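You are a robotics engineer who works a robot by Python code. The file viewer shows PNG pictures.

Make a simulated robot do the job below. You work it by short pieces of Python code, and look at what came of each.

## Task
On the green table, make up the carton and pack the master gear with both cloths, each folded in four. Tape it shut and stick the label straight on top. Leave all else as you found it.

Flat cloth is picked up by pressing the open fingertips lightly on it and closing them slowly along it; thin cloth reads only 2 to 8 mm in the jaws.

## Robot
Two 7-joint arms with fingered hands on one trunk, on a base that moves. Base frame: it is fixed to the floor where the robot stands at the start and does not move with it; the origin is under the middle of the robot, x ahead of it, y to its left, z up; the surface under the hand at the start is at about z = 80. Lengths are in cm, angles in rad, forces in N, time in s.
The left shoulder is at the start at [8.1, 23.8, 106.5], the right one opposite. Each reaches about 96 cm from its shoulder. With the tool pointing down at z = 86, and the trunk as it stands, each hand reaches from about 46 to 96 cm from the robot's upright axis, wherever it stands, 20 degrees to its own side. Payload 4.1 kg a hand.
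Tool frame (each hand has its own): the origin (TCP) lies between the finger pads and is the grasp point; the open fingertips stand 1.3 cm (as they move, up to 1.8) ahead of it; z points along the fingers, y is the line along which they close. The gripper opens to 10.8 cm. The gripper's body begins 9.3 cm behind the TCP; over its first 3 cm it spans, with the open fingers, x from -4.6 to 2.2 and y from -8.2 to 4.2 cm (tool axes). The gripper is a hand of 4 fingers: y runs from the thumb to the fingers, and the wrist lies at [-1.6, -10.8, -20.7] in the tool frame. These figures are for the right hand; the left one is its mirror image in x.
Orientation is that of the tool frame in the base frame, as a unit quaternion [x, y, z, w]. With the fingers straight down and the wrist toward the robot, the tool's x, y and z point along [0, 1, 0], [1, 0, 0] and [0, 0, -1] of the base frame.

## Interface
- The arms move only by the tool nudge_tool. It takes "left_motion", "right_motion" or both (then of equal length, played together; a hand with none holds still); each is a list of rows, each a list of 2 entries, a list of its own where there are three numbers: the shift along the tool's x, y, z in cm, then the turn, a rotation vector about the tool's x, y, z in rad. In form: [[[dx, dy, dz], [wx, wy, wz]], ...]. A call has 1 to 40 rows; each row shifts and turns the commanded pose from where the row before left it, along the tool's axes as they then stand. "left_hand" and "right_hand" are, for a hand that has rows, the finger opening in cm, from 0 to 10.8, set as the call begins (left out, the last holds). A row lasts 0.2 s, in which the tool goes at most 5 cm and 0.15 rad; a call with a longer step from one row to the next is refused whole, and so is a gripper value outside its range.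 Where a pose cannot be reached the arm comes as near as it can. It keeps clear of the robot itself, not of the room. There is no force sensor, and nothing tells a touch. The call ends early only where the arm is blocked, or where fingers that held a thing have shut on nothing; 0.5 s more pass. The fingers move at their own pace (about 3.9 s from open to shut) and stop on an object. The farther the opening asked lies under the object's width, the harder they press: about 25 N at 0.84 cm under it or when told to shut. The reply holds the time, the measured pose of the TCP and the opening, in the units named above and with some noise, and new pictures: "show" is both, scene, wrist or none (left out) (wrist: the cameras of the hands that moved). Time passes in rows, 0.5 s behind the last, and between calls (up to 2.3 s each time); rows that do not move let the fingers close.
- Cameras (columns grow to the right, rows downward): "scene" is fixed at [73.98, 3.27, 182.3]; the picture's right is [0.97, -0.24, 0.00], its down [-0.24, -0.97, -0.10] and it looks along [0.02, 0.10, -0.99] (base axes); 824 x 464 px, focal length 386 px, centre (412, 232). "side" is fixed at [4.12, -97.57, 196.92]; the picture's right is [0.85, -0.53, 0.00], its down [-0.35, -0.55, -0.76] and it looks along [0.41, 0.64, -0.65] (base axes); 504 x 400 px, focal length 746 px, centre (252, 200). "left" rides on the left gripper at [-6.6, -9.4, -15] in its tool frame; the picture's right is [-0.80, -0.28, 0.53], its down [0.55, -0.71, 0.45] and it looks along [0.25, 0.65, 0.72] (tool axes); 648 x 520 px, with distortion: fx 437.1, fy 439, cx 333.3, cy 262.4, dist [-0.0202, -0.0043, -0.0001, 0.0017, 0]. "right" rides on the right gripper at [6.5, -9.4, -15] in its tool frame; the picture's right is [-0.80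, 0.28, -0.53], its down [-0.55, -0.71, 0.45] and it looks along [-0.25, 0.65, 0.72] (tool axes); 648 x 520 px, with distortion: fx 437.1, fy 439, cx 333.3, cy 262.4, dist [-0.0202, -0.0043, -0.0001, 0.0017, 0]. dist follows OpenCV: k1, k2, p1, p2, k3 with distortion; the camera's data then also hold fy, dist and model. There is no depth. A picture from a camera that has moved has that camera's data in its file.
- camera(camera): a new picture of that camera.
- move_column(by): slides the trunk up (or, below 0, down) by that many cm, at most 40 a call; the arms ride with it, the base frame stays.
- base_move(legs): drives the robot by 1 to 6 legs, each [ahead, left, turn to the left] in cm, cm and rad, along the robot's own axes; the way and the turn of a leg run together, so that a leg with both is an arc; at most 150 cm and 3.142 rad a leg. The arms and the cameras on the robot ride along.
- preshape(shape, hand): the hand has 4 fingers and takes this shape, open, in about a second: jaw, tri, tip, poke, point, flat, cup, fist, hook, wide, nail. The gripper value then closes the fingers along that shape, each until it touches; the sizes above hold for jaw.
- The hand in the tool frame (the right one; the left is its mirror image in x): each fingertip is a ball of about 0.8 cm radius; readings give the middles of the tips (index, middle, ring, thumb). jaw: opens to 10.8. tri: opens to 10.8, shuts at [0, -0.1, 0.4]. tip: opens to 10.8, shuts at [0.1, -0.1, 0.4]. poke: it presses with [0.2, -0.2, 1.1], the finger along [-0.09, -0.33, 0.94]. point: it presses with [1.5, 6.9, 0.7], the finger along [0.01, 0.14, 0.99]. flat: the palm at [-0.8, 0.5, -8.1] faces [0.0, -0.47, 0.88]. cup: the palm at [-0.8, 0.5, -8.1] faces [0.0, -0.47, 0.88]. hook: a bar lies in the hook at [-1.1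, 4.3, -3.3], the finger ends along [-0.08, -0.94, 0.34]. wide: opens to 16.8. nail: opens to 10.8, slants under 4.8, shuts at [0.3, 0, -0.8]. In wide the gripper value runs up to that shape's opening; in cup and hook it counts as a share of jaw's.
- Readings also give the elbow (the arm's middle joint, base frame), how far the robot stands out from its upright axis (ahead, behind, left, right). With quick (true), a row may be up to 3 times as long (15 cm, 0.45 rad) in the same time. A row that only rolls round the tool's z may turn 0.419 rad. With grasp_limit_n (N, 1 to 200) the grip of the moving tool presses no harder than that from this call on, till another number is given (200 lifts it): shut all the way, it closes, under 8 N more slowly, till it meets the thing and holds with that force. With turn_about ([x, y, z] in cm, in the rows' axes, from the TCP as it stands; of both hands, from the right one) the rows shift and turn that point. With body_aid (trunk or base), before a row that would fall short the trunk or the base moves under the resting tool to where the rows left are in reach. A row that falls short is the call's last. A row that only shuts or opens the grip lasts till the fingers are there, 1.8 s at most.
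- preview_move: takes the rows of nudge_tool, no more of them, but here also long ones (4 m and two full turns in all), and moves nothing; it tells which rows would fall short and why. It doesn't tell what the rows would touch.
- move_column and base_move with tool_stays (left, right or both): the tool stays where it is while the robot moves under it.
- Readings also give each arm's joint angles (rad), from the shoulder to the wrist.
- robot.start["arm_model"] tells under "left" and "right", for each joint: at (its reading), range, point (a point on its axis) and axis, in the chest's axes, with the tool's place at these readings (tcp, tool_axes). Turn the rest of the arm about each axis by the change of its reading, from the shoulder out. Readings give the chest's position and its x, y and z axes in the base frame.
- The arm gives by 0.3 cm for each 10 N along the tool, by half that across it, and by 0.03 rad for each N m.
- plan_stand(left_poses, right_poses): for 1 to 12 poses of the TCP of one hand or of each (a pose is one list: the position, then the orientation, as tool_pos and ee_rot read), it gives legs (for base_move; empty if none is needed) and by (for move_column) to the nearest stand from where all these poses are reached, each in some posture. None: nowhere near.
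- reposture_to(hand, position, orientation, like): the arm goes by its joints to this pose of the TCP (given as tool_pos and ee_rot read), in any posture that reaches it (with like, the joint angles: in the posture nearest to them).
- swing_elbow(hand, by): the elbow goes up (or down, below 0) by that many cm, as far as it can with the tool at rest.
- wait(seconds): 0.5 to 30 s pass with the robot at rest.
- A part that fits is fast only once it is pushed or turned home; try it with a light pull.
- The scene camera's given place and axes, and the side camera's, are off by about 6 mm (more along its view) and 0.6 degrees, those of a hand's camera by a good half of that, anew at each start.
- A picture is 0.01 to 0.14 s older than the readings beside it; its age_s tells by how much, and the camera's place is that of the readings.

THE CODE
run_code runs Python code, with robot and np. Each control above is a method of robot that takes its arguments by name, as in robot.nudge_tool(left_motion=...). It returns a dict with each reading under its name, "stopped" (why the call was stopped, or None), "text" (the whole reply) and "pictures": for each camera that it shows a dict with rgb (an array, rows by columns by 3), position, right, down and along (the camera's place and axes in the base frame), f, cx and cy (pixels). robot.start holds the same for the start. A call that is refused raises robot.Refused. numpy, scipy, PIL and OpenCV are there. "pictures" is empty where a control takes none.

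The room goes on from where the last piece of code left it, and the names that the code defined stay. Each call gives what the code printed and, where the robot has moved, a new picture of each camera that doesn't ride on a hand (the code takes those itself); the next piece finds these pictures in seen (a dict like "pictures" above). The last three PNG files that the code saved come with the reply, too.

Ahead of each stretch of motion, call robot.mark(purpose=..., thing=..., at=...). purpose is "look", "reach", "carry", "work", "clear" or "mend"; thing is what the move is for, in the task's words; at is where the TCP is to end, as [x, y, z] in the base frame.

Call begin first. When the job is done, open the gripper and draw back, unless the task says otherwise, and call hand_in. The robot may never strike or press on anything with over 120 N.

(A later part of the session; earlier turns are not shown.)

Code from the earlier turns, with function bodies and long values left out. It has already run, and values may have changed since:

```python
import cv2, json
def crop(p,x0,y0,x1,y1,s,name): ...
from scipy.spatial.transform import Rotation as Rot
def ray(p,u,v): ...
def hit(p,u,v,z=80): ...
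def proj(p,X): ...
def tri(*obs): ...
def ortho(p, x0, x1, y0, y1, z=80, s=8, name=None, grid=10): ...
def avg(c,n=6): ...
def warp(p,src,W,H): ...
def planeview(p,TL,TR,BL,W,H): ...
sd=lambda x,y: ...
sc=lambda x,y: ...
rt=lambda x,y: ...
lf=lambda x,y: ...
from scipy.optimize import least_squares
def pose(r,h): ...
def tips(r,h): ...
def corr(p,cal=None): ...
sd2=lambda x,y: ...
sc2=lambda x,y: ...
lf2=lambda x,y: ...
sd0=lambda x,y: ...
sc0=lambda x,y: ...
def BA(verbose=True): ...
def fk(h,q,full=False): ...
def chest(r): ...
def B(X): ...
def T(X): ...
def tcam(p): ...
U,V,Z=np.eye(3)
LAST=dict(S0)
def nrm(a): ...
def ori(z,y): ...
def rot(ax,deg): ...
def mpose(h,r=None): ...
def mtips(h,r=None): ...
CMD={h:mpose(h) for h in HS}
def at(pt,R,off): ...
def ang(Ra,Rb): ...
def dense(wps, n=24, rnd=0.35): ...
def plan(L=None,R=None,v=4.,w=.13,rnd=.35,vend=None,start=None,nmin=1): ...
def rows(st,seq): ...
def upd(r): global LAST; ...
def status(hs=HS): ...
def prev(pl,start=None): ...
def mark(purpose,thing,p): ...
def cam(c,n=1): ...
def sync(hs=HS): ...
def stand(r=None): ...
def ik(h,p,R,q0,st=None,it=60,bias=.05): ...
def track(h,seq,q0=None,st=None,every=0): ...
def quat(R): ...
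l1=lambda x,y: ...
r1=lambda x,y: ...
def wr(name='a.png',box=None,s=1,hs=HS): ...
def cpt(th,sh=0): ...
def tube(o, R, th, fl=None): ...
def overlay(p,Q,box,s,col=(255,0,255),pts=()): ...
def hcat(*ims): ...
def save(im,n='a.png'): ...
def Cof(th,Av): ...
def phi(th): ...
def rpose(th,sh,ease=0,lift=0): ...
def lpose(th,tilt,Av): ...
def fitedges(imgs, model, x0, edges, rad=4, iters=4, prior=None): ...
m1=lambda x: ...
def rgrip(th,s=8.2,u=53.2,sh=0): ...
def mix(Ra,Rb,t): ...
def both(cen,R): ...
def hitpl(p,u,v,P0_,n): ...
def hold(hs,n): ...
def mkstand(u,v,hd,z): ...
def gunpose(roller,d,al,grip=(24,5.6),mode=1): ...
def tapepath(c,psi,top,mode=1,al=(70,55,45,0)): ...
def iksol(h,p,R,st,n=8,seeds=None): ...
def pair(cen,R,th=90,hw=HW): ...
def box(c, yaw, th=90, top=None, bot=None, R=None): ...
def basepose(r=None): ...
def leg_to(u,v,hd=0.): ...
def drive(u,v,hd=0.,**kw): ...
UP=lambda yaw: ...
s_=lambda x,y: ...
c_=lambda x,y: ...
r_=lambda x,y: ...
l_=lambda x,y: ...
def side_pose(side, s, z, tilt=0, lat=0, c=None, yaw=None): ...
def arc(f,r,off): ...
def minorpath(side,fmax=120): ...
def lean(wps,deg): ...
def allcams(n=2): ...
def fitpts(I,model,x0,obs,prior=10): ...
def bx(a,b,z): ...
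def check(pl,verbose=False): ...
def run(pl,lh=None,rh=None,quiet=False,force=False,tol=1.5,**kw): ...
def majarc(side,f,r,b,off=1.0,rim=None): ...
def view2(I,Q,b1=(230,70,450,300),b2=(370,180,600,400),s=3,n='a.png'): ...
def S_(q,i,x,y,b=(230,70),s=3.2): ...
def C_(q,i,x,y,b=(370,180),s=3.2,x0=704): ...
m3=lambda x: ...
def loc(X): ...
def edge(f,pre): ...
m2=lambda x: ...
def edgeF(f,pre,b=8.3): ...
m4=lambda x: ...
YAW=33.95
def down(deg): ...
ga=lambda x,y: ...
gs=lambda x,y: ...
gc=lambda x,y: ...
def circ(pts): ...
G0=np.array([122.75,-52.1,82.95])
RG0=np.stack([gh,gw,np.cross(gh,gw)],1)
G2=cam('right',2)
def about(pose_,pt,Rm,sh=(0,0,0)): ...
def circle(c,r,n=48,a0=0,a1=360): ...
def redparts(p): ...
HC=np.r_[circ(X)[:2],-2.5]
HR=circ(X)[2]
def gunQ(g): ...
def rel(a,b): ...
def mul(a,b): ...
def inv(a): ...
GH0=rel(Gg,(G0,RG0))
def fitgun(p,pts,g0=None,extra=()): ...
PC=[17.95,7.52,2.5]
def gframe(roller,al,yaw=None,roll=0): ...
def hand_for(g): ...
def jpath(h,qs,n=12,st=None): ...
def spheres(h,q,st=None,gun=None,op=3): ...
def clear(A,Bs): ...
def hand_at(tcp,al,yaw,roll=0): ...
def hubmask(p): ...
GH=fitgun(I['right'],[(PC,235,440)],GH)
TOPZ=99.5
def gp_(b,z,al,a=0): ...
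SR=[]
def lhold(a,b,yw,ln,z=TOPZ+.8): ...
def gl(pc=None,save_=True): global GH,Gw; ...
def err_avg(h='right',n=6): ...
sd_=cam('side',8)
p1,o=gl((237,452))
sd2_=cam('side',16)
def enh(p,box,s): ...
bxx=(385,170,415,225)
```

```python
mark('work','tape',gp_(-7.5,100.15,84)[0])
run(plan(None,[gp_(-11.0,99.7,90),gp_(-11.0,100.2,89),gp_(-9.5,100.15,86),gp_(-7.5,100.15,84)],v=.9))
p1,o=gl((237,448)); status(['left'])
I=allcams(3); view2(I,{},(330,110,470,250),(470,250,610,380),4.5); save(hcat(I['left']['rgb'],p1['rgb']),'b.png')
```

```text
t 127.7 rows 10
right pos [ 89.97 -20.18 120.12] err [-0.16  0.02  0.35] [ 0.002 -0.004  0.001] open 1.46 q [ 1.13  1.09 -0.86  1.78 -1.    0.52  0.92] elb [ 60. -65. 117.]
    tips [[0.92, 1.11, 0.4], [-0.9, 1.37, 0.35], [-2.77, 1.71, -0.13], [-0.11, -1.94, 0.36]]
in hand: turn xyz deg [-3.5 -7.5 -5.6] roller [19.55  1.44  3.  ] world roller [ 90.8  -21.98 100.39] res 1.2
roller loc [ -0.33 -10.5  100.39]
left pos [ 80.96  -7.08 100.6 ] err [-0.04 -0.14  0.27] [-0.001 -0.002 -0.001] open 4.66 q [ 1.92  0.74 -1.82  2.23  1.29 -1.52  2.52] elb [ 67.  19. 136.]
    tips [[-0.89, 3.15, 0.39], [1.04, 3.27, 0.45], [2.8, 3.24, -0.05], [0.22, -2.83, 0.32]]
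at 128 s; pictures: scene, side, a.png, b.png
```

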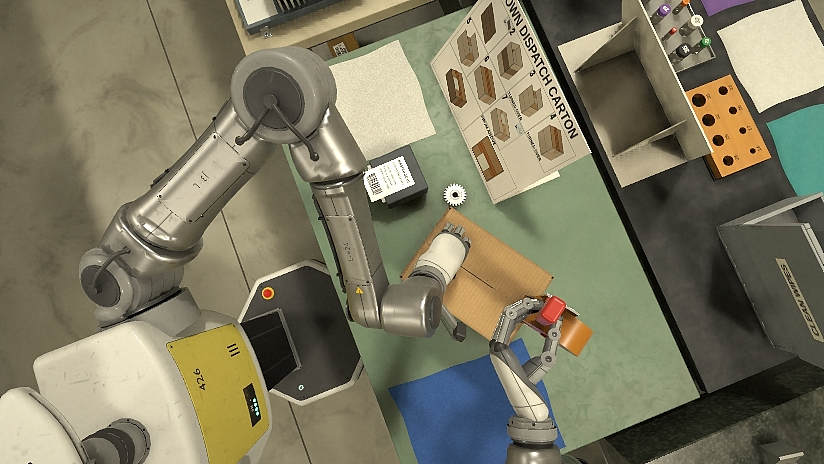

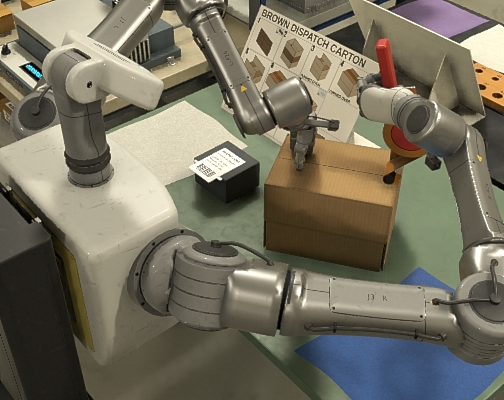

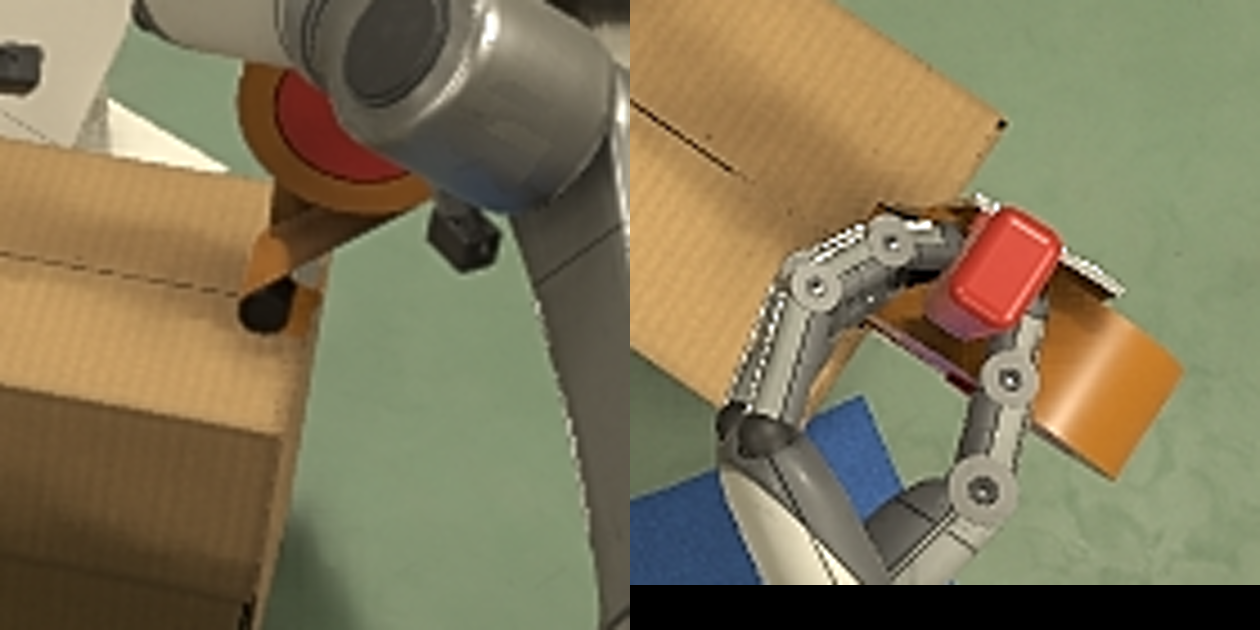

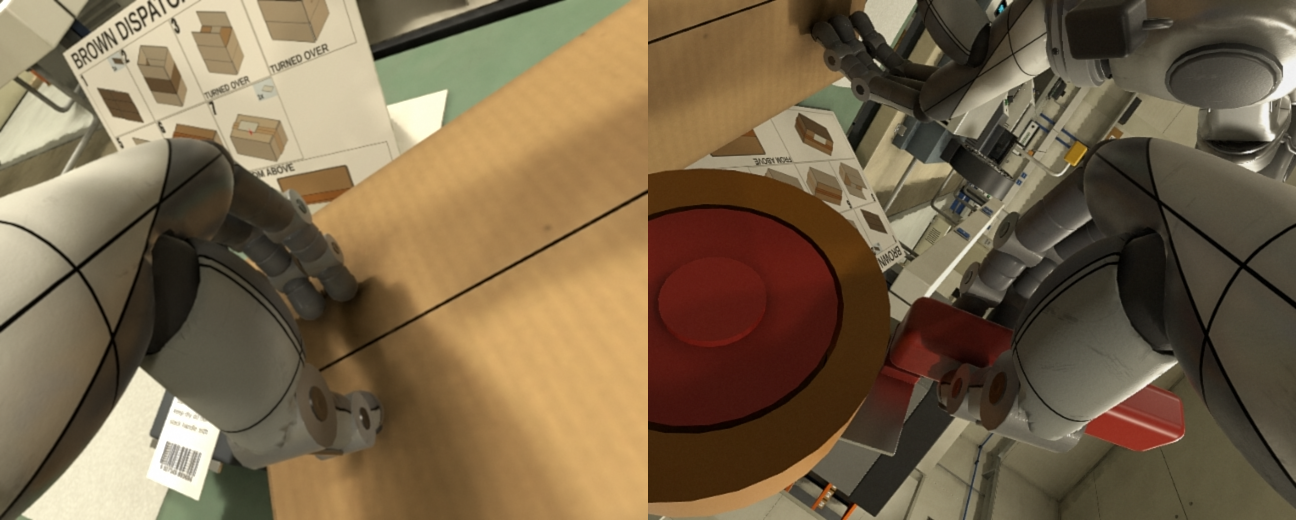

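```python
mark('work','tape',gp_(-3,100.3,94)[0])
run(plan(None,[gp_(-3,100.3,94)],v=1.2))
p1,o=gl((242,450)); status(['left'])
print(clear(spheres('right',LAST['right_joint angles'],gun=o,op=1.5),spheres('left',LAST['left_joint angles'],op=4.5)))
I=allcams(3); view2(I,{},(330,110,470,250),(470,250,610,380),4.5)
```

```text
t 128.8 rows 3
right pos [ 89.34 -19.37 120.18] err [-0.17 -0.09  0.75] [-0.005 -0.014 -0.001] open 1.49 q [ 1.06  1.05 -0.81  1.8  -0.93  0.47  0.94] elb [ 60. -65. 114.]
    tips [[0.82, 1.12, 0.29], [-0.89, 1.46, 0.43], [-2.71, 1.9, -0.08], [-0.05, -1.97, 0.37]]
in hand: turn xyz deg [ -4.6  -5.9 -11. ] roller [19.63 -0.33  2.66] world roller [ 89.09 -20.13 100.38] res 1.5
roller loc [ -0.71  -8.   100.38]
left pos [ 80.92  -7.09 100.6 ] err [-0.09 -0.16  0.27] [-0.002 -0.003 -0.001] open 4.66 q [ 1.92  0.74 -1.82  2.23  1.29 -1.52  2.52] elb [ 67.  19. 136.]
    tips [[-0.89, 3.15, 0.39], [1.04, 3.27, 0.45], [2.8, 3.24, -0.05], [0.16, -2.85, 0.36]]
(2.5, 'fing', 'cam')
at 129 s; pictures: scene, side, a.png
```

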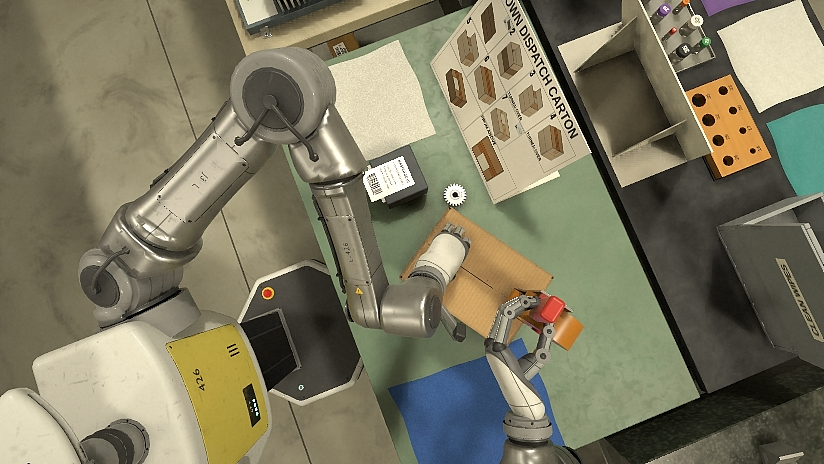

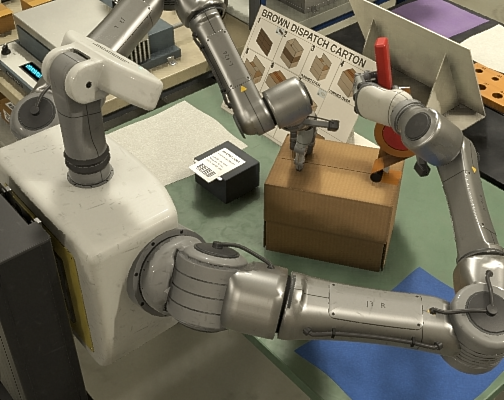

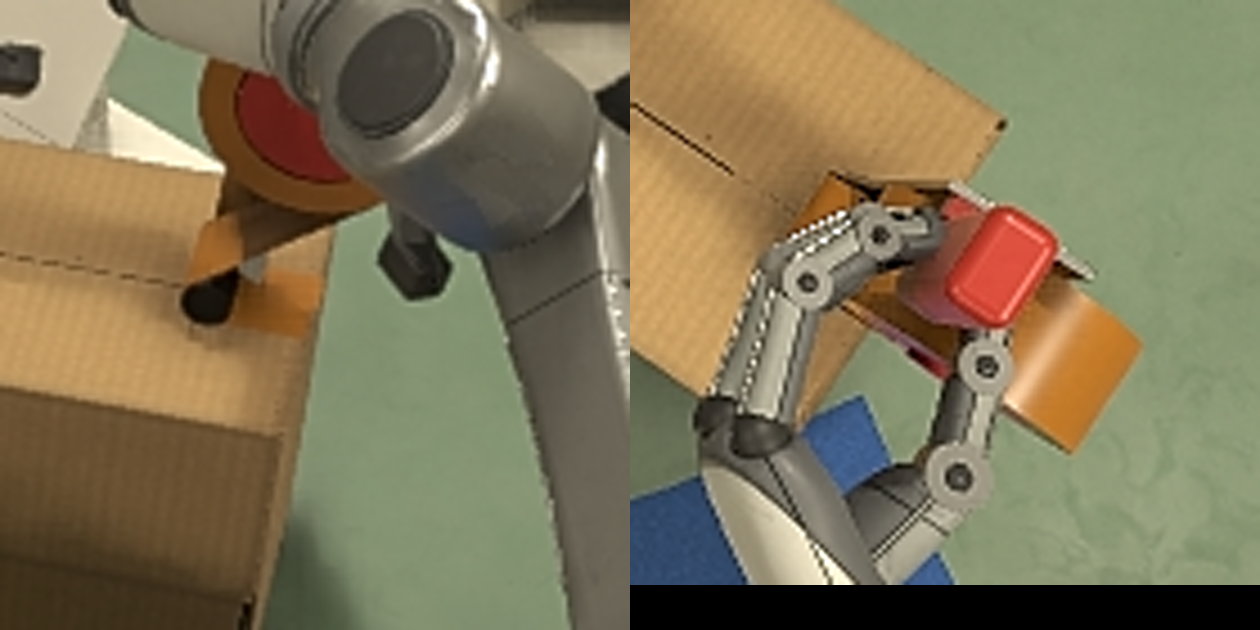

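```python
GHfree=GH; GHload=o
run(plan(None,[(CMD['right'][0]+Z*.55,CMD['right'][1])],v=1))
p1,o=gl((242,455)); GHload=o
P2=lhold(7.8,7.5,22,12,TOPZ+.8-.35)
L0=CMD['left']
wl=[(L0[0]+Z*3.5,L0[1]),((L0[0]+P2[0])/2+Z*4,mix(L0[1],P2[1],.55)),(P2[0]+Z*3,P2[1]),P2]
plL=plan(wl,None,v=3,w=.14); q=np.array(LAST['left_joint angles']); SRn=spheres('right',LAST['right_joint angles'],gun=o,op=1.5); cl=[]
for p,R in plL['left']:
    q,e,el=ik('left',p,R,q); cl.append(clear(SRn,spheres('left',q))[0])
print(cl,q.round(2),e,el.round(0)); SL2=spheres('left',q,op=1.2)
print([(float(l[1]),clear(s,SL2)) for l,s in SR[4:]])
```

```text
t 129.7 rows 2
right pos [ 89.44 -19.19 120.02] err [-0.07  0.09  0.04] [0.003 0.004 0.   ] open 1.46 q [ 1.06  1.05 -0.82  1.8  -0.92  0.47  0.95] elb [ 60. -65. 114.]
    tips [[0.77, 1.43, 0.27], [-0.98, 1.46, 0.36], [-2.74, 1.48, -0.22], [-0.03, -1.8, 0.35]]
in hand: turn xyz deg [  2.2 -11.6   0.4] roller [18.93  3.    3.68] world roller [ 88.   -16.38 100.76] res 1.1
roller loc [  0.47  -4.29 100.76]
[1.6, 1.8, 3.5, 5.2, 7.0, 8.6, 8.6, 8.6, 8.7, 8.8, 9.0, 9.2, 9.4, 9.6, 9.9, 9.9, 9.3, 9.1] [ 1.31  1.07 -1.13  1.8   2.08 -1.   -0.43] 0.00010953493092131711 [ 62.  34. 121.]
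[(-2.67, (8.7, 'roller', 'fing')), (2.07, (4.5, 'roller', 'fing')), (6.25, (1.6, 'roller', 'fing')), (8.95, (0.6, 'roller', 'fing')), (11.5, (1.5, 'roller', 'fing')), (13.04, (2.2, 'handle', 'cam')), (14.1, (2.3, 'roll', 'cam')), (14.31, (3.5, 'roll', 'cam')), (14.07, (3.9, 'roll', 'thumb')), (13.79, (3.2, 'roll', 'thumb')), (13.93, (2.6, 'roll', 'hand')), (14.19, (2.0, 'roll', 'fing')), (14.4, (1.7, 'roll', 'fing'))]
at 130 s; pictures: scene, side
```

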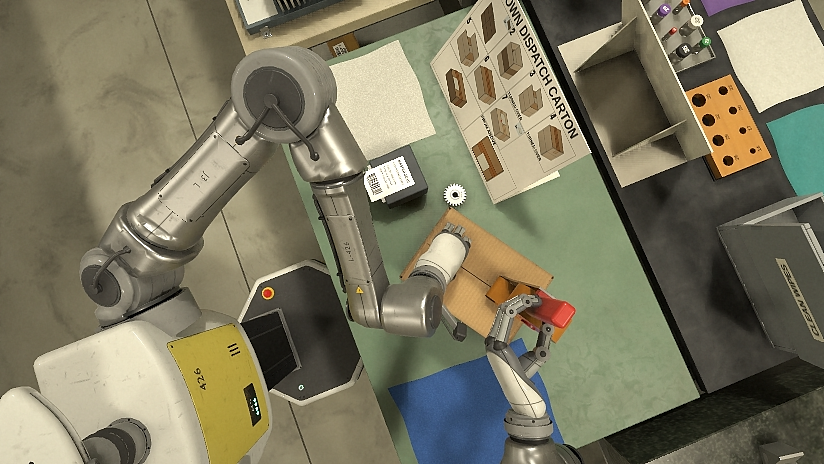

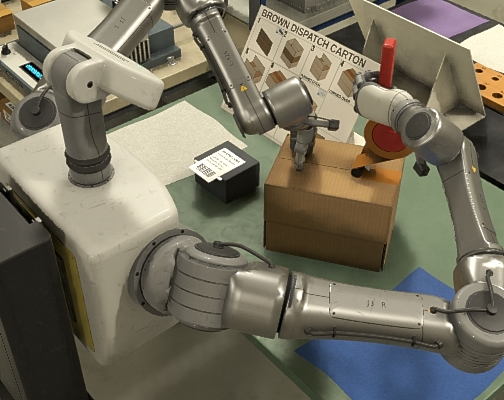

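```python
GH=o
mark('work','tape',gp_(-4.3,100.4,84,.2)[0]); run(plan(None,[gp_(-4.3,100.4,84,.2)],v=1))
P2=lhold(8.0,7.5,22,12,TOPZ+.8-.35)
wl=[(L0[0]+Z*3.5+rot(Z,YAW)@V*1.5,L0[1]),((L0[0]+P2[0])/2+Z*4+rot(Z,YAW)@V*1.5,mix(L0[1],P2[1],.55)),(P2[0]+Z*3,P2[1]),P2]
mark('reach','carton',P2[0]); run(plan(wl,None,v=3,w=.14,vend=.2),lh=1.2); status(['right'])
print([loc(t) for t in mtips('left')])
p1,o=gl()
I=allcams(3); view2(I,{},(260,100,440,250),(390,190,590,370),3.6); save(I['left']['rgb'],'b.png')
```

```text
t 131.2 rows 5
right pos [ 88.37 -17.09 120.19] err [-0.15  0.01  0.29] [ 0.002 -0.006 -0.   ] open 1.5 q [ 1.16  1.05 -0.88  1.79 -0.97  0.53  0.96] elb [ 61. -64. 117.]
    tips [[0.77, 1.43, 0.27], [-1.06, 1.4, 0.39], [-2.74, 1.48, -0.22], [-0.14, -1.76, 0.31]]
STOPPED stopped in row 5 (left hand): the held thing left the tool; the commanded pose is now the measured one
time_s: 133.0
left_tool_pos: [80.65, 5.84, 104.04]
left_ee_rot: [0.55, 0.835, -0.017, 0.012]
left_opening: 1.25
left_shape: jaw
left_fingertips: [[-0.72, 0.8, 0.23], [1.05, 1.19, 0.2], [2.81, 1.42, -0.03], [-0.16, -0.35, -0.02]]
left_joint angles: [1.92, 0.97, -1.805, 2.353, 1.11, -1.332, 2.161]
left_elbow: [59.1, 34.3, 137.0]
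right_tool_pos: [89.86, -5.24, 120.2]
right_ee_rot: [-0.319, 0.705, 0.195, 0.603]
right_opening: 1.54
right_shape: jaw
right_fingertips: [[0.82, 1.28, 0.44], [-1.06, 1.4, 0.39], [-2.7, 1.49, -0.12], [-0.14, -1.76, 0.31]]
right_joint angles: [1.161, 1.047, -0.883, 1.792, 
left pos [ 80.72  -4.81 104.04] err [-3.93 -3.27  3.64] [ 0.203 -0.001  1.628] open 1.25 q [ 1.92  0.97 -1.8   2.35  1.11 -1.33  2.16] elb [ 63.  26. 137.]
    tips [[-0.72, 0.8, 0.23], [1.05, 1.19, 0.2], [2.81, 1.42, -0.03], [-0.16, -0.35, -0.02]]
Traceback (most recent call last):
  File "code78", line 6, in <module>
    mark('reach','carton',P2[0]); run(plan(wl,None,v=3,w=.14,vend=.2),lh=1.2); status(['right'])
                                  ~~~^^^^^^^^^^^^^^^^^^^^^^^^^^^^^^^^^^^^^^^^
  File "code43", line 11, in run
    r=_run(pl,lh,rh,quiet,**kw)
  File "code9", line 70, in run
    raise RuntimeError('stopped')
RuntimeError: stopped
at 133 s; pictures: scene, side
```

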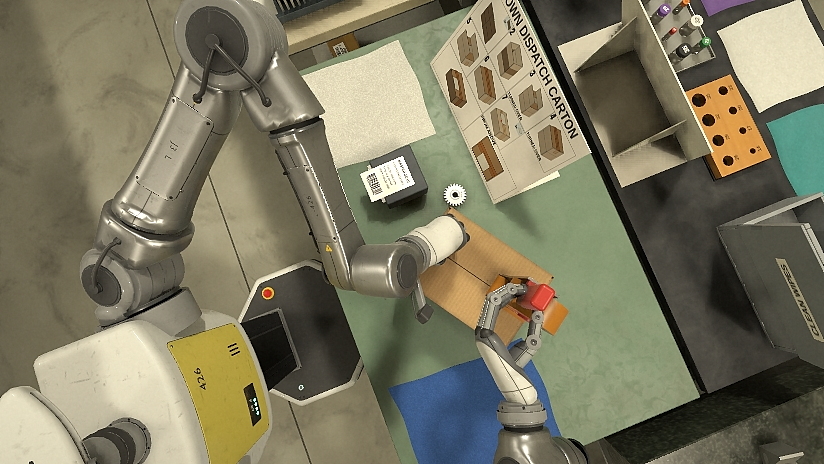

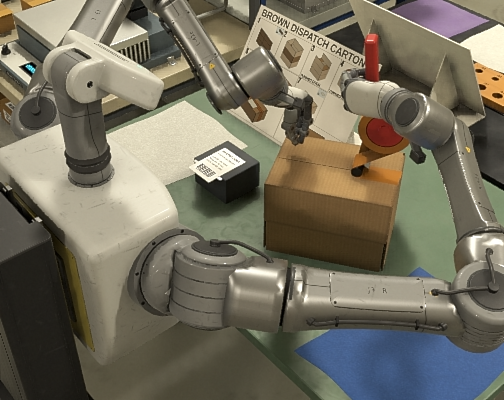

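```python
wl=wl[1:]
mark('reach','carton',P2[0]); run(plan(wl,None,v=3,w=.14,vend=.2)); status(['right'])
print([loc(t) for t in mtips('left')])
p1,o=gl()
I=allcams(3); view2(I,{},(260,100,440,250),(390,190,590,370),3.6); save(I['left']['rgb'],'b.png')
```

```text
t 136.5 rows 15
left pos [ 84.65  -1.43 100.77] err [0.   0.1  0.37] [0.    0.    0.001] open 1.21 q [ 1.56  1.11 -1.46  1.78  2.3  -0.85 -0.57] elb [ 62.  33. 128.]
    tips [[-0.92, 1.43, 0.34], [0.96, 1.45, 0.34], [2.81, 1.42, -0.03], [0.03, -1.4, 0.28]]
right pos [ 88.31 -16.94 120.19] err [-0.21  0.15  0.29] [ 0.002 -0.006 -0.   ] open 1.55 q [ 1.16  1.05 -0.88  1.79 -0.97  0.53  0.96] elb [ 61. -64. 117.]
    tips [[0.82, 1.28, 0.44], [-1.06, 1.4, 0.39], [-2.72, 1.38, -0.04], [-0.14, -1.76, 0.31]]
[array([  4.61,   9.  , 100.73]), array([  6.31,   8.28, 100.36]), array([  8.07,   7.62, 100.37]), array([  6.52,  11.27, 100.38])]
in hand: turn xyz deg [  0.8 -12.6   1.7] roller [18.71  3.45  3.96] world roller [ 87.68 -15.79 100.8 ] res 0.4
roller loc [  0.54  -3.62 100.8 ]
at 136 s; pictures: scene, side, a.png, b.png
```

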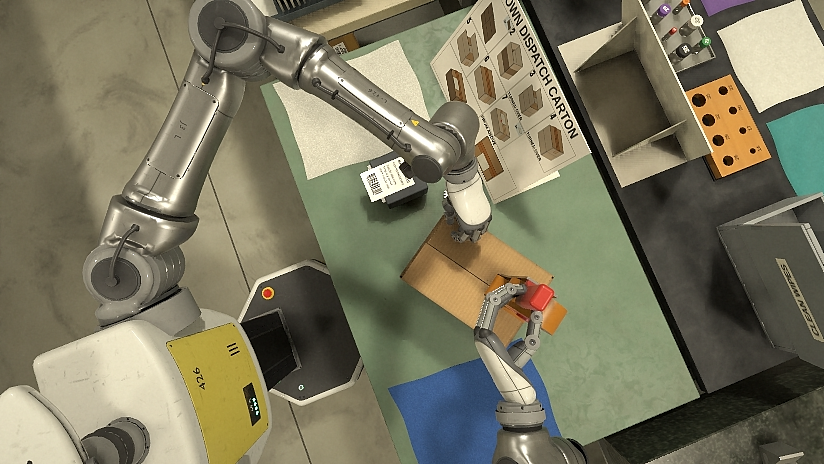

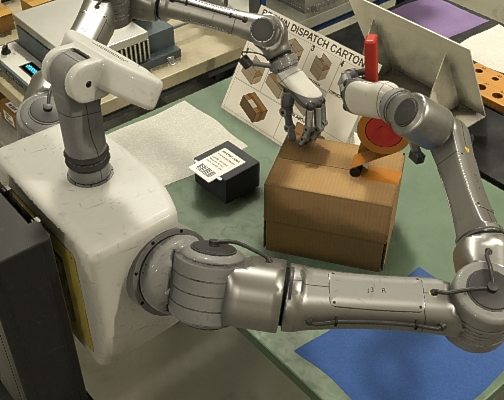

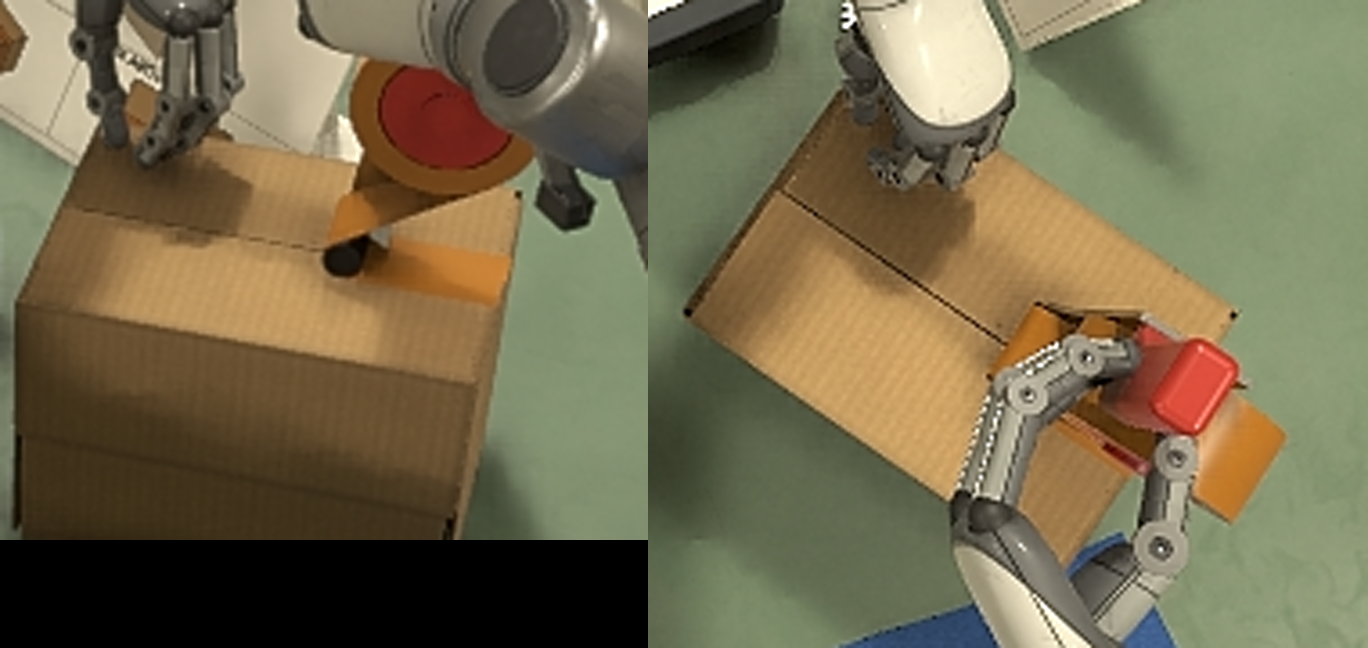

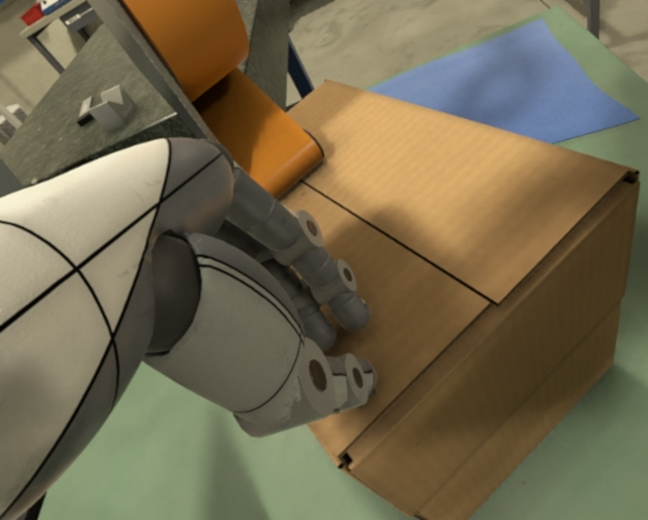

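```python
pL=I['left']; print([loc(hit(pL,*uv,99.55)) for uv in[(498,303),(303,182),(630,172),(342,456)]],[loc(hit(pL,*uv,99.2)) for uv in[(638,183),(350,473)]])
d_=rot(Z,YAW)@V; n_=rot(Z,YAW)@U
tg=(CMD['right'][0]+d_*14.5-n_*.6,CMD['right'][1])
mark('work','tape',tg[0]); run(plan(None,[tg],v=1.6))
p1,o=gl(); status(['left'])
I=allcams(2); view2(I,{},(260,100,440,250),(390,190,590,370),3); save(hcat(I['left']['rgb'],p1['rgb']),'b.png')
```

```text
[array([ 0.08, 13.11, 99.55]), array([ 0.34, -2.58, 99.55]), array([-8.65, 13.16, 99.55]), array([ 8.87, 13.07, 99.55])] [array([-8.52, 13.62, 99.2 ]), array([ 9.06, 13.62, 99.2 ])]
t 139.2 rows 11
right pos [ 79.91  -5.39 120.22] err [-0.02  0.02  0.32] [-0.001 -0.007 -0.   ] open 1.54 q [ 1.66  1.01 -1.35  1.99 -1.61  0.17  1.9 ] elb [ 64. -58. 131.]
    tips [[0.98, 1.3, 0.34], [-0.86, 1.44, 0.42], [-2.68, 1.45, -0.2], [-0.14, -1.94, 0.3]]
in hand: turn xyz deg [ -0.5 -12.3   0.5] roller [18.83  3.09  3.91] world roller [ 79.45  -4.63 100.76] res 0.5
roller loc [ -0.06  10.24 100.76]
left pos [ 84.65  -1.42 100.77] err [0.   0.11 0.37] [ 0.002 -0.002  0.001] open 1.21 q [ 1.56  1.11 -1.47  1.79  2.29 -0.85 -0.57] elb [ 62.  33. 128.]
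    tips [[-0.92, 1.43, 0.34], [0.86, 1.42, 0.41], [2.81, 1.42, -0.03], [0.03, -1.4, 0.28]]
at 139 s; pictures: scene, side, a.png, b.png
```

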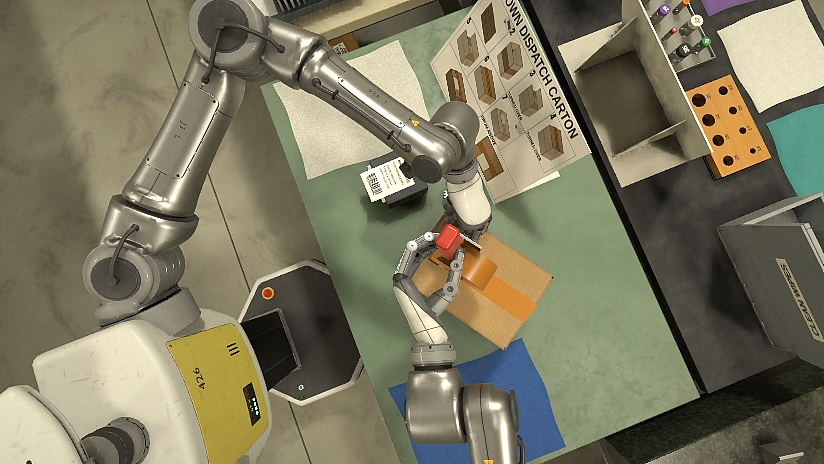

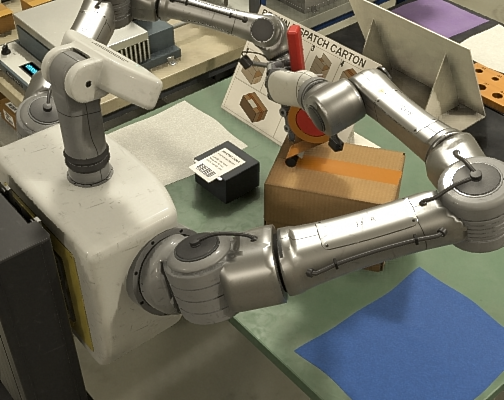

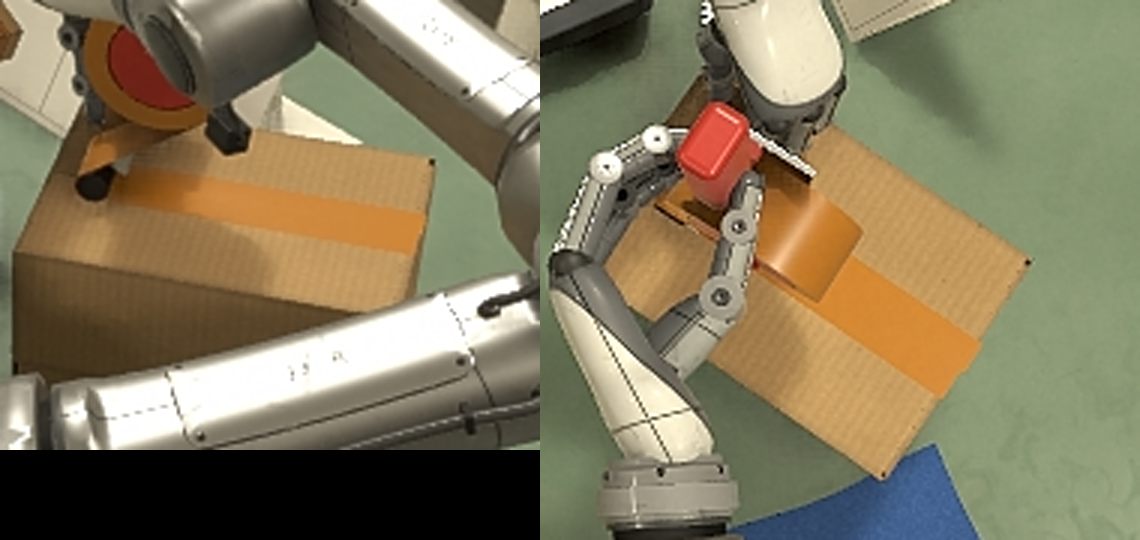

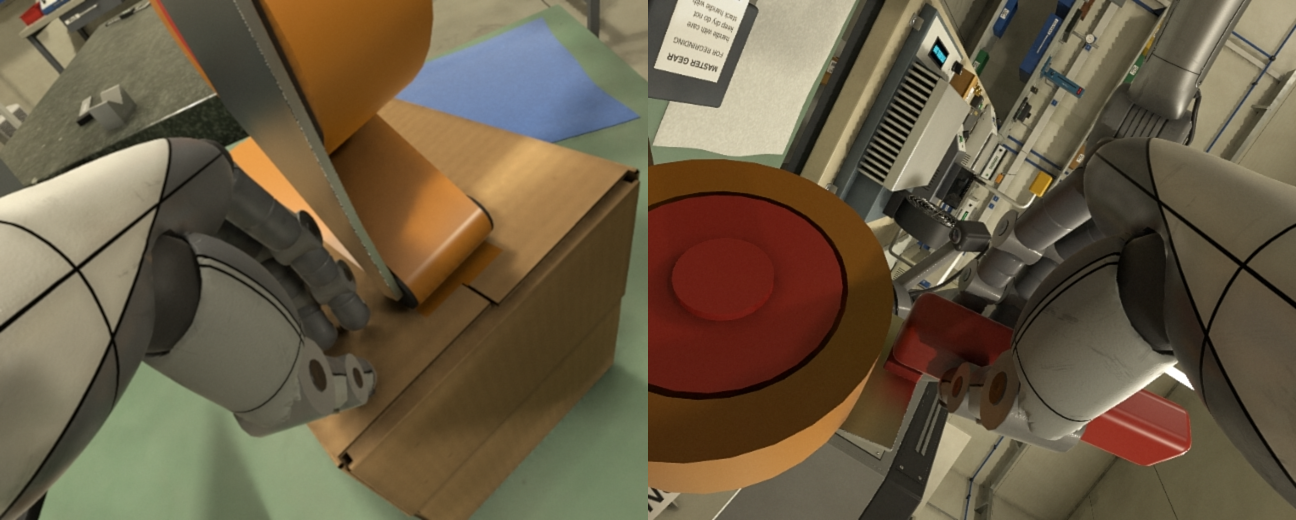

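```python
GH=o; GHb=o; AOFF=.1
def gq(b,z,al,a=None):
    g=about(GHb,np.zeros(3),rot(Z,2.5+2*np.cos(np.radians(al)))); return mul(gframe(bx(AOFF if a is None else a,b,z),al),inv(g))
wp=[gq(12.3,100.35,76),gq(13.3,100.0,62),gq(14.2,100.0,42),gq(14.2,99.0,28),gq(14.0,97.8,22)]
pl=plan(None,wp,v=2.2,w=.1); q=np.array(LAST['right_joint angles']); SL2=spheres('left',LAST['left_joint angles'],op=1.2); cl=[]
for p,R in pl['right']:
    q,e,el=ik('right',p,R,q); cl.append(clear(spheres('right',q,gun=GH,op=1.5),SL2)[0])
print(cl,q.round(2),el.round(0))
mark('work','tape',wp[-1][0]); run(pl)
def alpha(g): return np.degrees(np.arctan2(g[1][2,0],g[1][:,0]@rot(Z,YAW)@V)).round(1)
p1,o=gl(); print(alpha(Gw)); status(['left'])
I=allcams(2); save(hcat(I['left']['rgb'],p1['rgb']),'b.png')
```

```text
[1.0, 1.1, 1.1, 1.4, 1.5, 1.8, 1.7, 2.1, 2.0, 2.0, 2.1, 2.6, 2.7, 2.4] [ 2.01  0.1  -1.39  1.83 -2.2   1.31  2.12] [ 66. -22. 134.]
t 142.5 rows 14
right pos [ 68.27  12.84 107.87] err [0.02 0.25 0.18] [ 0.009 -0.001 -0.001] open 1.57 q [ 2.15  0.11 -1.48  1.83 -2.14  1.2   2.23] elb [ 63. -21. 138.]
    tips [[0.79, 1.6, 0.51], [-1.0, 1.39, 0.24], [-2.67, 1.22, -0.15], [-0.01, -1.73, 0.19]]
in hand: turn xyz deg [  4.5 -13.9   9.3] roller [18.1   5.76  4.35] world roller [77.53 -0.22 96.76] res 5.4
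roller loc [ 0.82 14.97 96.76]
26.3
left pos [ 84.71  -1.49 100.77] err [0.06 0.04 0.37] [ 0.    -0.002  0.001] open 1.27 q [ 1.56  1.1  -1.47  1.79  2.29 -0.85 -0.56] elb [ 62.  33. 128.]
    tips [[-0.92, 1.43, 0.34], [0.85, 1.29, 0.42], [2.81, 1.42, -0.03], [0.03, -1.4, 0.28]]
at 142 s; pictures: scene, side, b.png
```

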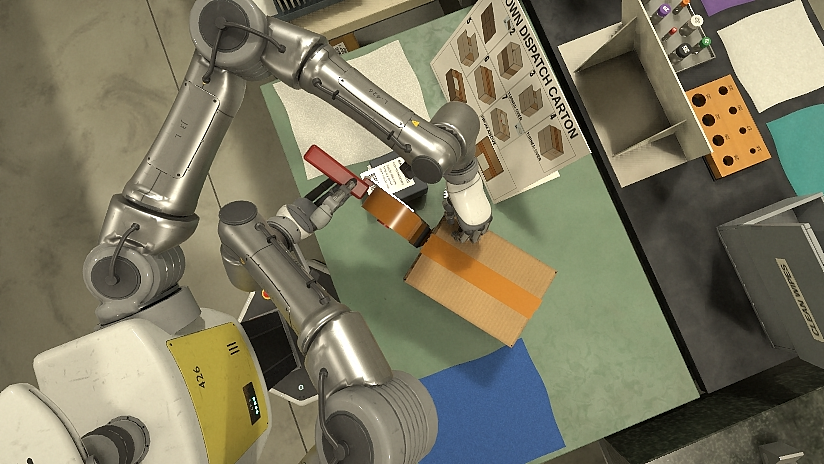

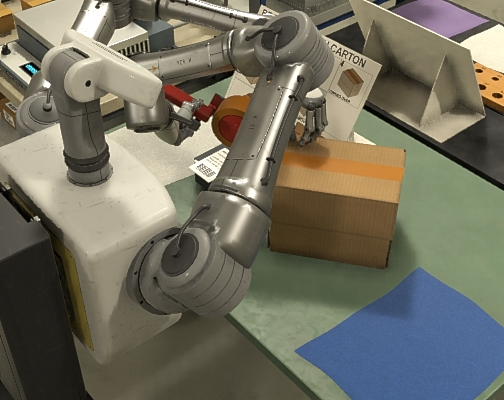

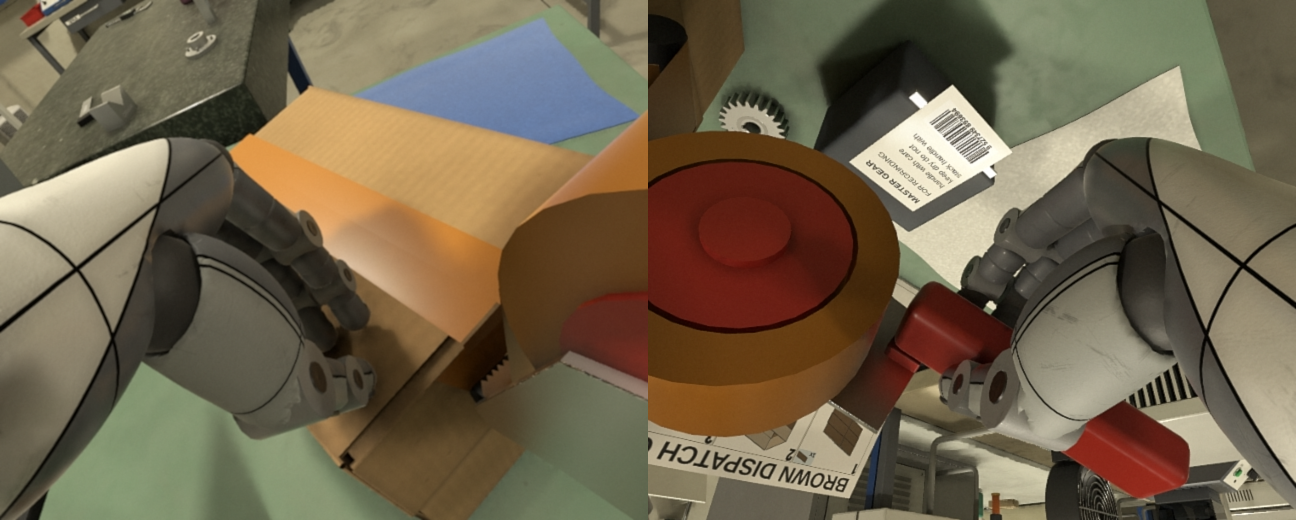

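```python
mark('work','tape',gq(13.8,95.2,22)[0]); run(plan(None,[gq(13.8,95.2,22)],v=1),quiet=True)
pa=cam('left',2)
wp=[gq(13.9,95.0,38),gq(14.1,94.8,54)]
run(plan(None,wp,v=2.2,w=.1))
p1,o=gl((233,432)); print(alpha(Gw))
pb=cam('left',2); save(hcat(overlay(pa,{},(380,250,648,520),2.2),overlay(pb,{},(380,250,648,520),2.2)))
```

```text
t 147.0 rows 8
right pos [ 72.51   6.27 112.26] err [-0.03  0.05  0.18] [-0.001 -0.011  0.002] open 1.62 q [ 1.89  0.51 -1.34  2.06 -2.28  0.91  2.42] elb [ 69. -38. 134.]
    tips [[0.81, 1.51, 0.54], [-1.05, 1.47, 0.42], [-2.67, 1.22, -0.15], [-0.01, -1.82, 0.24]]
in hand: turn xyz deg [ -8.8 -23.   17.5] roller [16.04  8.89  6.05] world roller [77.07  4.17 93.61] res 6.3
roller loc [ 2.88 18.86 93.61]
68.5
at 147 s; pictures: scene, side, a.png
```

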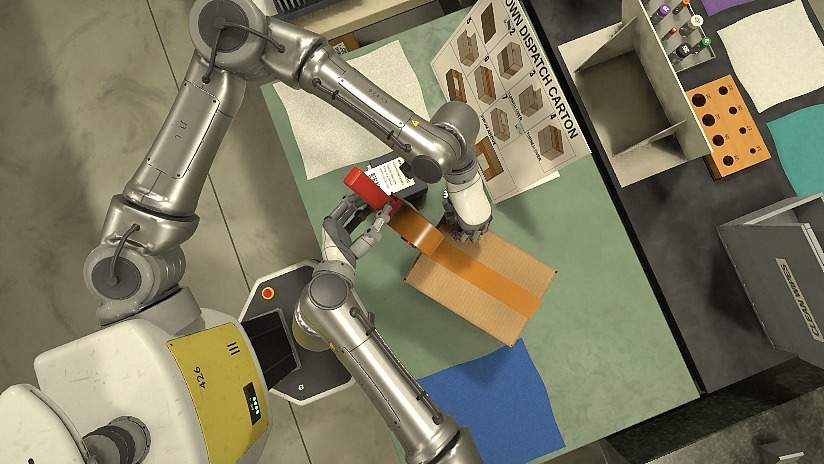

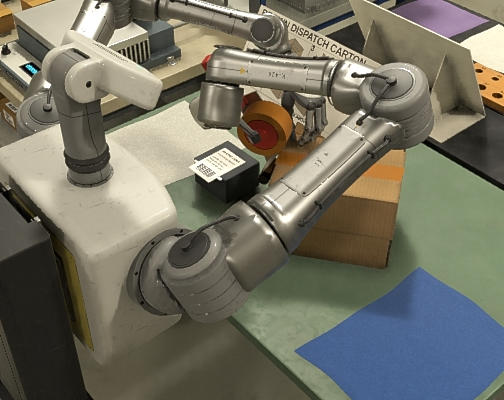

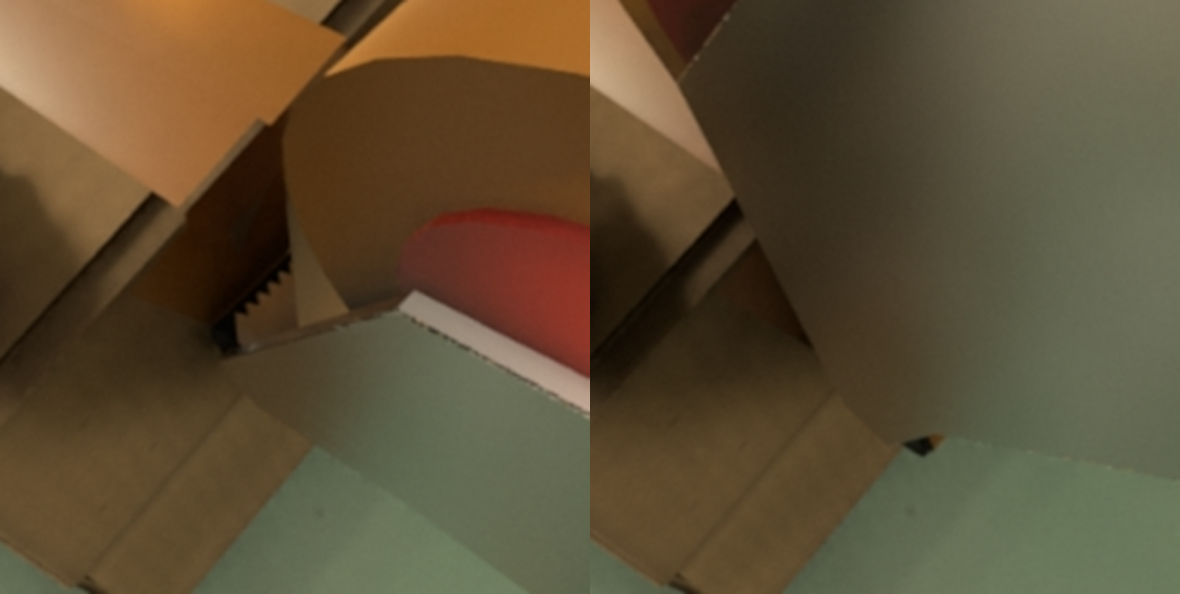

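```python
I=allcams(3)
m=hubmask(I['right']); im=I['right']['rgb'].copy(); im[cv2.Canny(m*255,50,100)>0]=[0,255,0]
save(hcat(im,I['left']['rgb']),'b.png')
g=mul(mpose('right'),about(GHb,np.zeros(3),rot(Z,5)))
view2(I,gunQ(g),(220,100,330,210),(370,170,480,280),6)
```

```text
at 147 s; pictures: b.png, a.png
```

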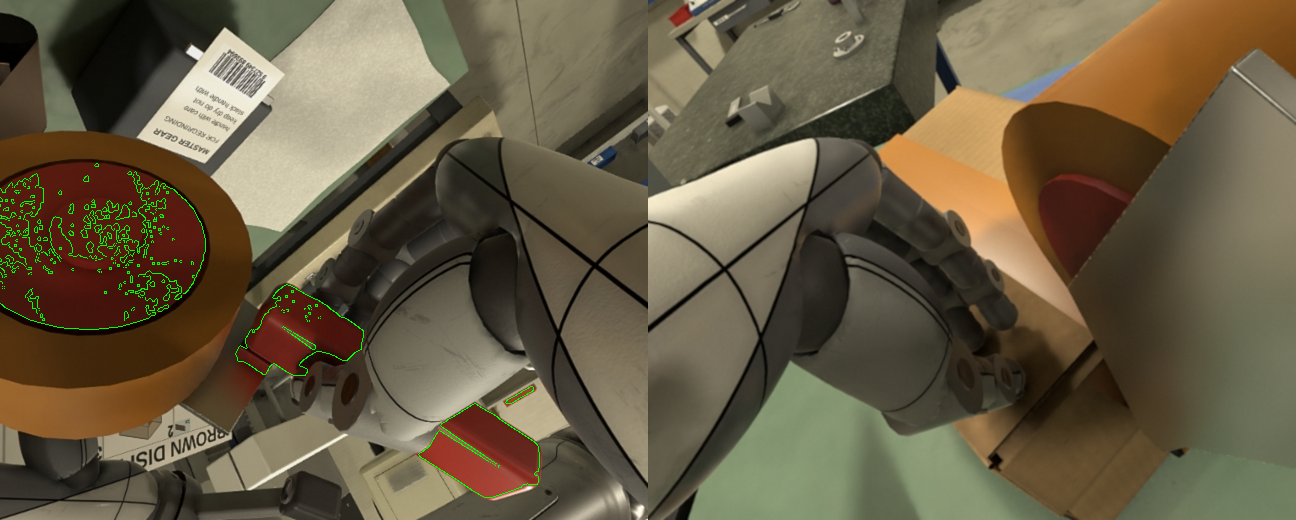

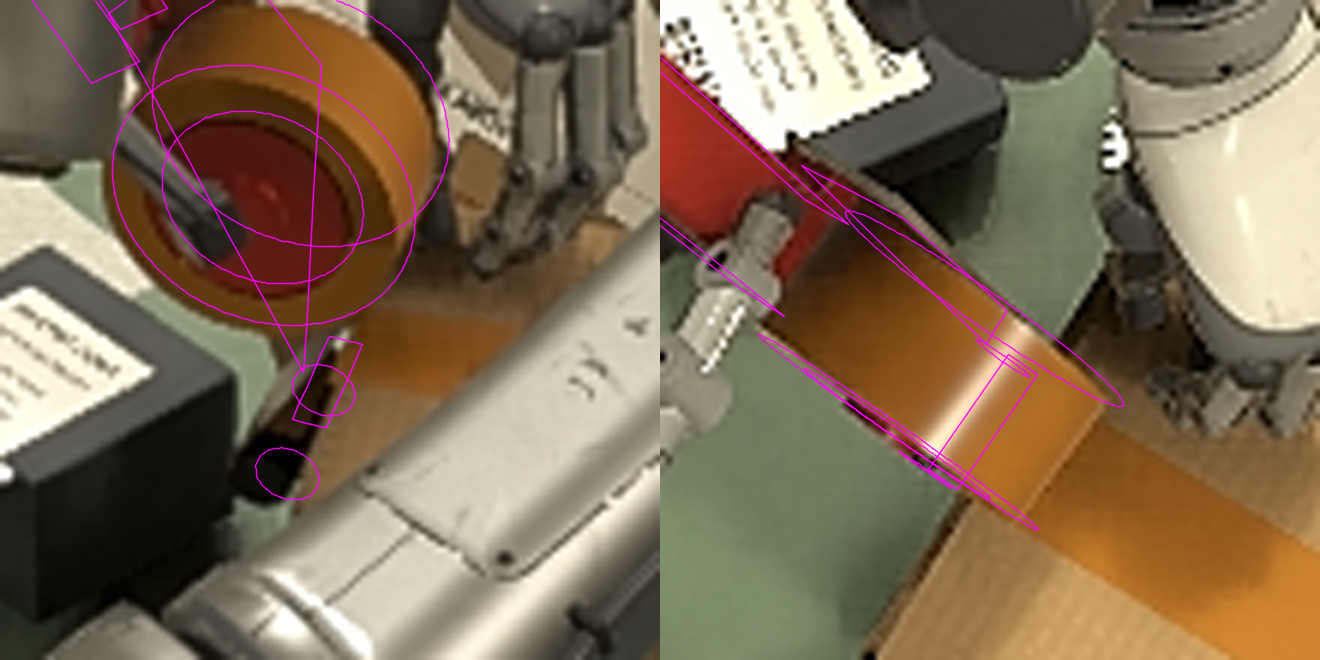

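```python
def ringpts(p,g,rng=1.3):
    im=cv2.GaussianBlur(p['rgb'].astype(np.float32),(0,0),1)[...,0]; out=[]
    for a in np.radians(np.arange(0,360,8)):
        rr=np.arange(HR-rng,HR+rng,.02); X=HC+np.stack([rr*np.cos(a),rr*np.sin(a),0*rr],1); uv=proj(p,g[0]+X@g[1].T).astype(np.float32)
        ok=(uv[:,0]>3)&(uv[:,1]>3)&(uv[:,1]<516)
        if not ok.all(): continue
        pr=cv2.remap(im,uv[None,:,0],uv[None,:,1],cv2.INTER_LINEAR)[0]; k=12
        sc=np.minimum(pr[:-2*k],pr[2*k:])/(pr[k:-k]+3); i=sc.argmax()
        if sc[i]>1.15: out.append(uv[i+k])
    return np.array(out)
rp=ringpts(G2,(G0,RG0),.6); RR_=circ([(hit(G2,u,v,85.45)-G0)@RG0 for u,v in rp]); print(RR_,len(rp))
def fitgun(p,pts,g0=None,extra=()):
    hp=mpose('right'); g0=g0 or GH; x=np.zeros(6)
    def G(x): return mul(hp,about(g0,np.zeros(3),Rot.from_rotvec(x[3:]).as_matrix(),x[:3]))
    for rng in(1.3,.7,.5):
        hb=ringpts(p,G(x),rng)
        def res(x):
            g=G(x); r=[]
            for u,v in hb:
                q=(hitpl(p,u,v,g[0]+g[1]@HC,g[1][:,2])-g[0])@g[1]; r.append((np.linalg.norm(q[:2]-RR_[:2])-RR_[2])/.05)
            for X,u,v in pts: r+=list((proj(p,g[0]+g[1]@np.array(X))-[u,v])/3)
            for pp,X,u,v in extra: r+=list((proj(pp,g[0]+g[1]@np.array(X))-[u,v])/.8)
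            return np.r_[r,x[:3]/[.3,.2,.3],x[3:]/[.05,.1,.2]]
        o=least_squares(res,x,loss='cauchy'); x=o.x
    g=G(x); gh_=rel(hp,g); d=Rot.from_matrix(gh_[1]@GH0[1].T).as_rotvec()
    print('in hand: turn',np.degrees(d).round(1),'roller',gh_[0].round(2),'n',len(hb),'med res',np.median(np.abs(o.fun)).round(2)); return gh_
o=fitgun(I['right'],[(PC,226,436),([0,0,-2.55],8,30)],about(GHb,np.zeros(3),rot(Z,8)))
Gw=mul(mpose('right'),o); print(alpha(Gw),'roller',loc(Gw[0]),'blade',loc(gunQ(Gw)['blade'][[0,3]]),(rot(Z,-YAW)@Gw[1][:,2]).round(2))
print('carton',[loc(hit(I['scene'],*uv,99.5)) for uv in[(404.5,279.5),(513,347),(558,271.5)]])
view2(I,gunQ(Gw),(220,100,330,210),(370,170,480,280),5)
```

```text
[10.45  6.03  3.69] 32
in hand: turn [  2.5 -11.8   9.1] roller [18.32  6.05  4.06] n 33 med res 0.11
58.3 roller [ 0.46 15.53 94.08] blade [[-2.24 14.09 96.38]
 [ 2.8  13.85 96.55]] [ 1.   -0.05  0.03]
carton [array([-9.01, 12.1 , 99.5 ]), array([ -7.61, -14.06,  99.5 ]), array([ 10.62, -13.29,  99.5 ])]
at 147 s; pictures: a.png
```

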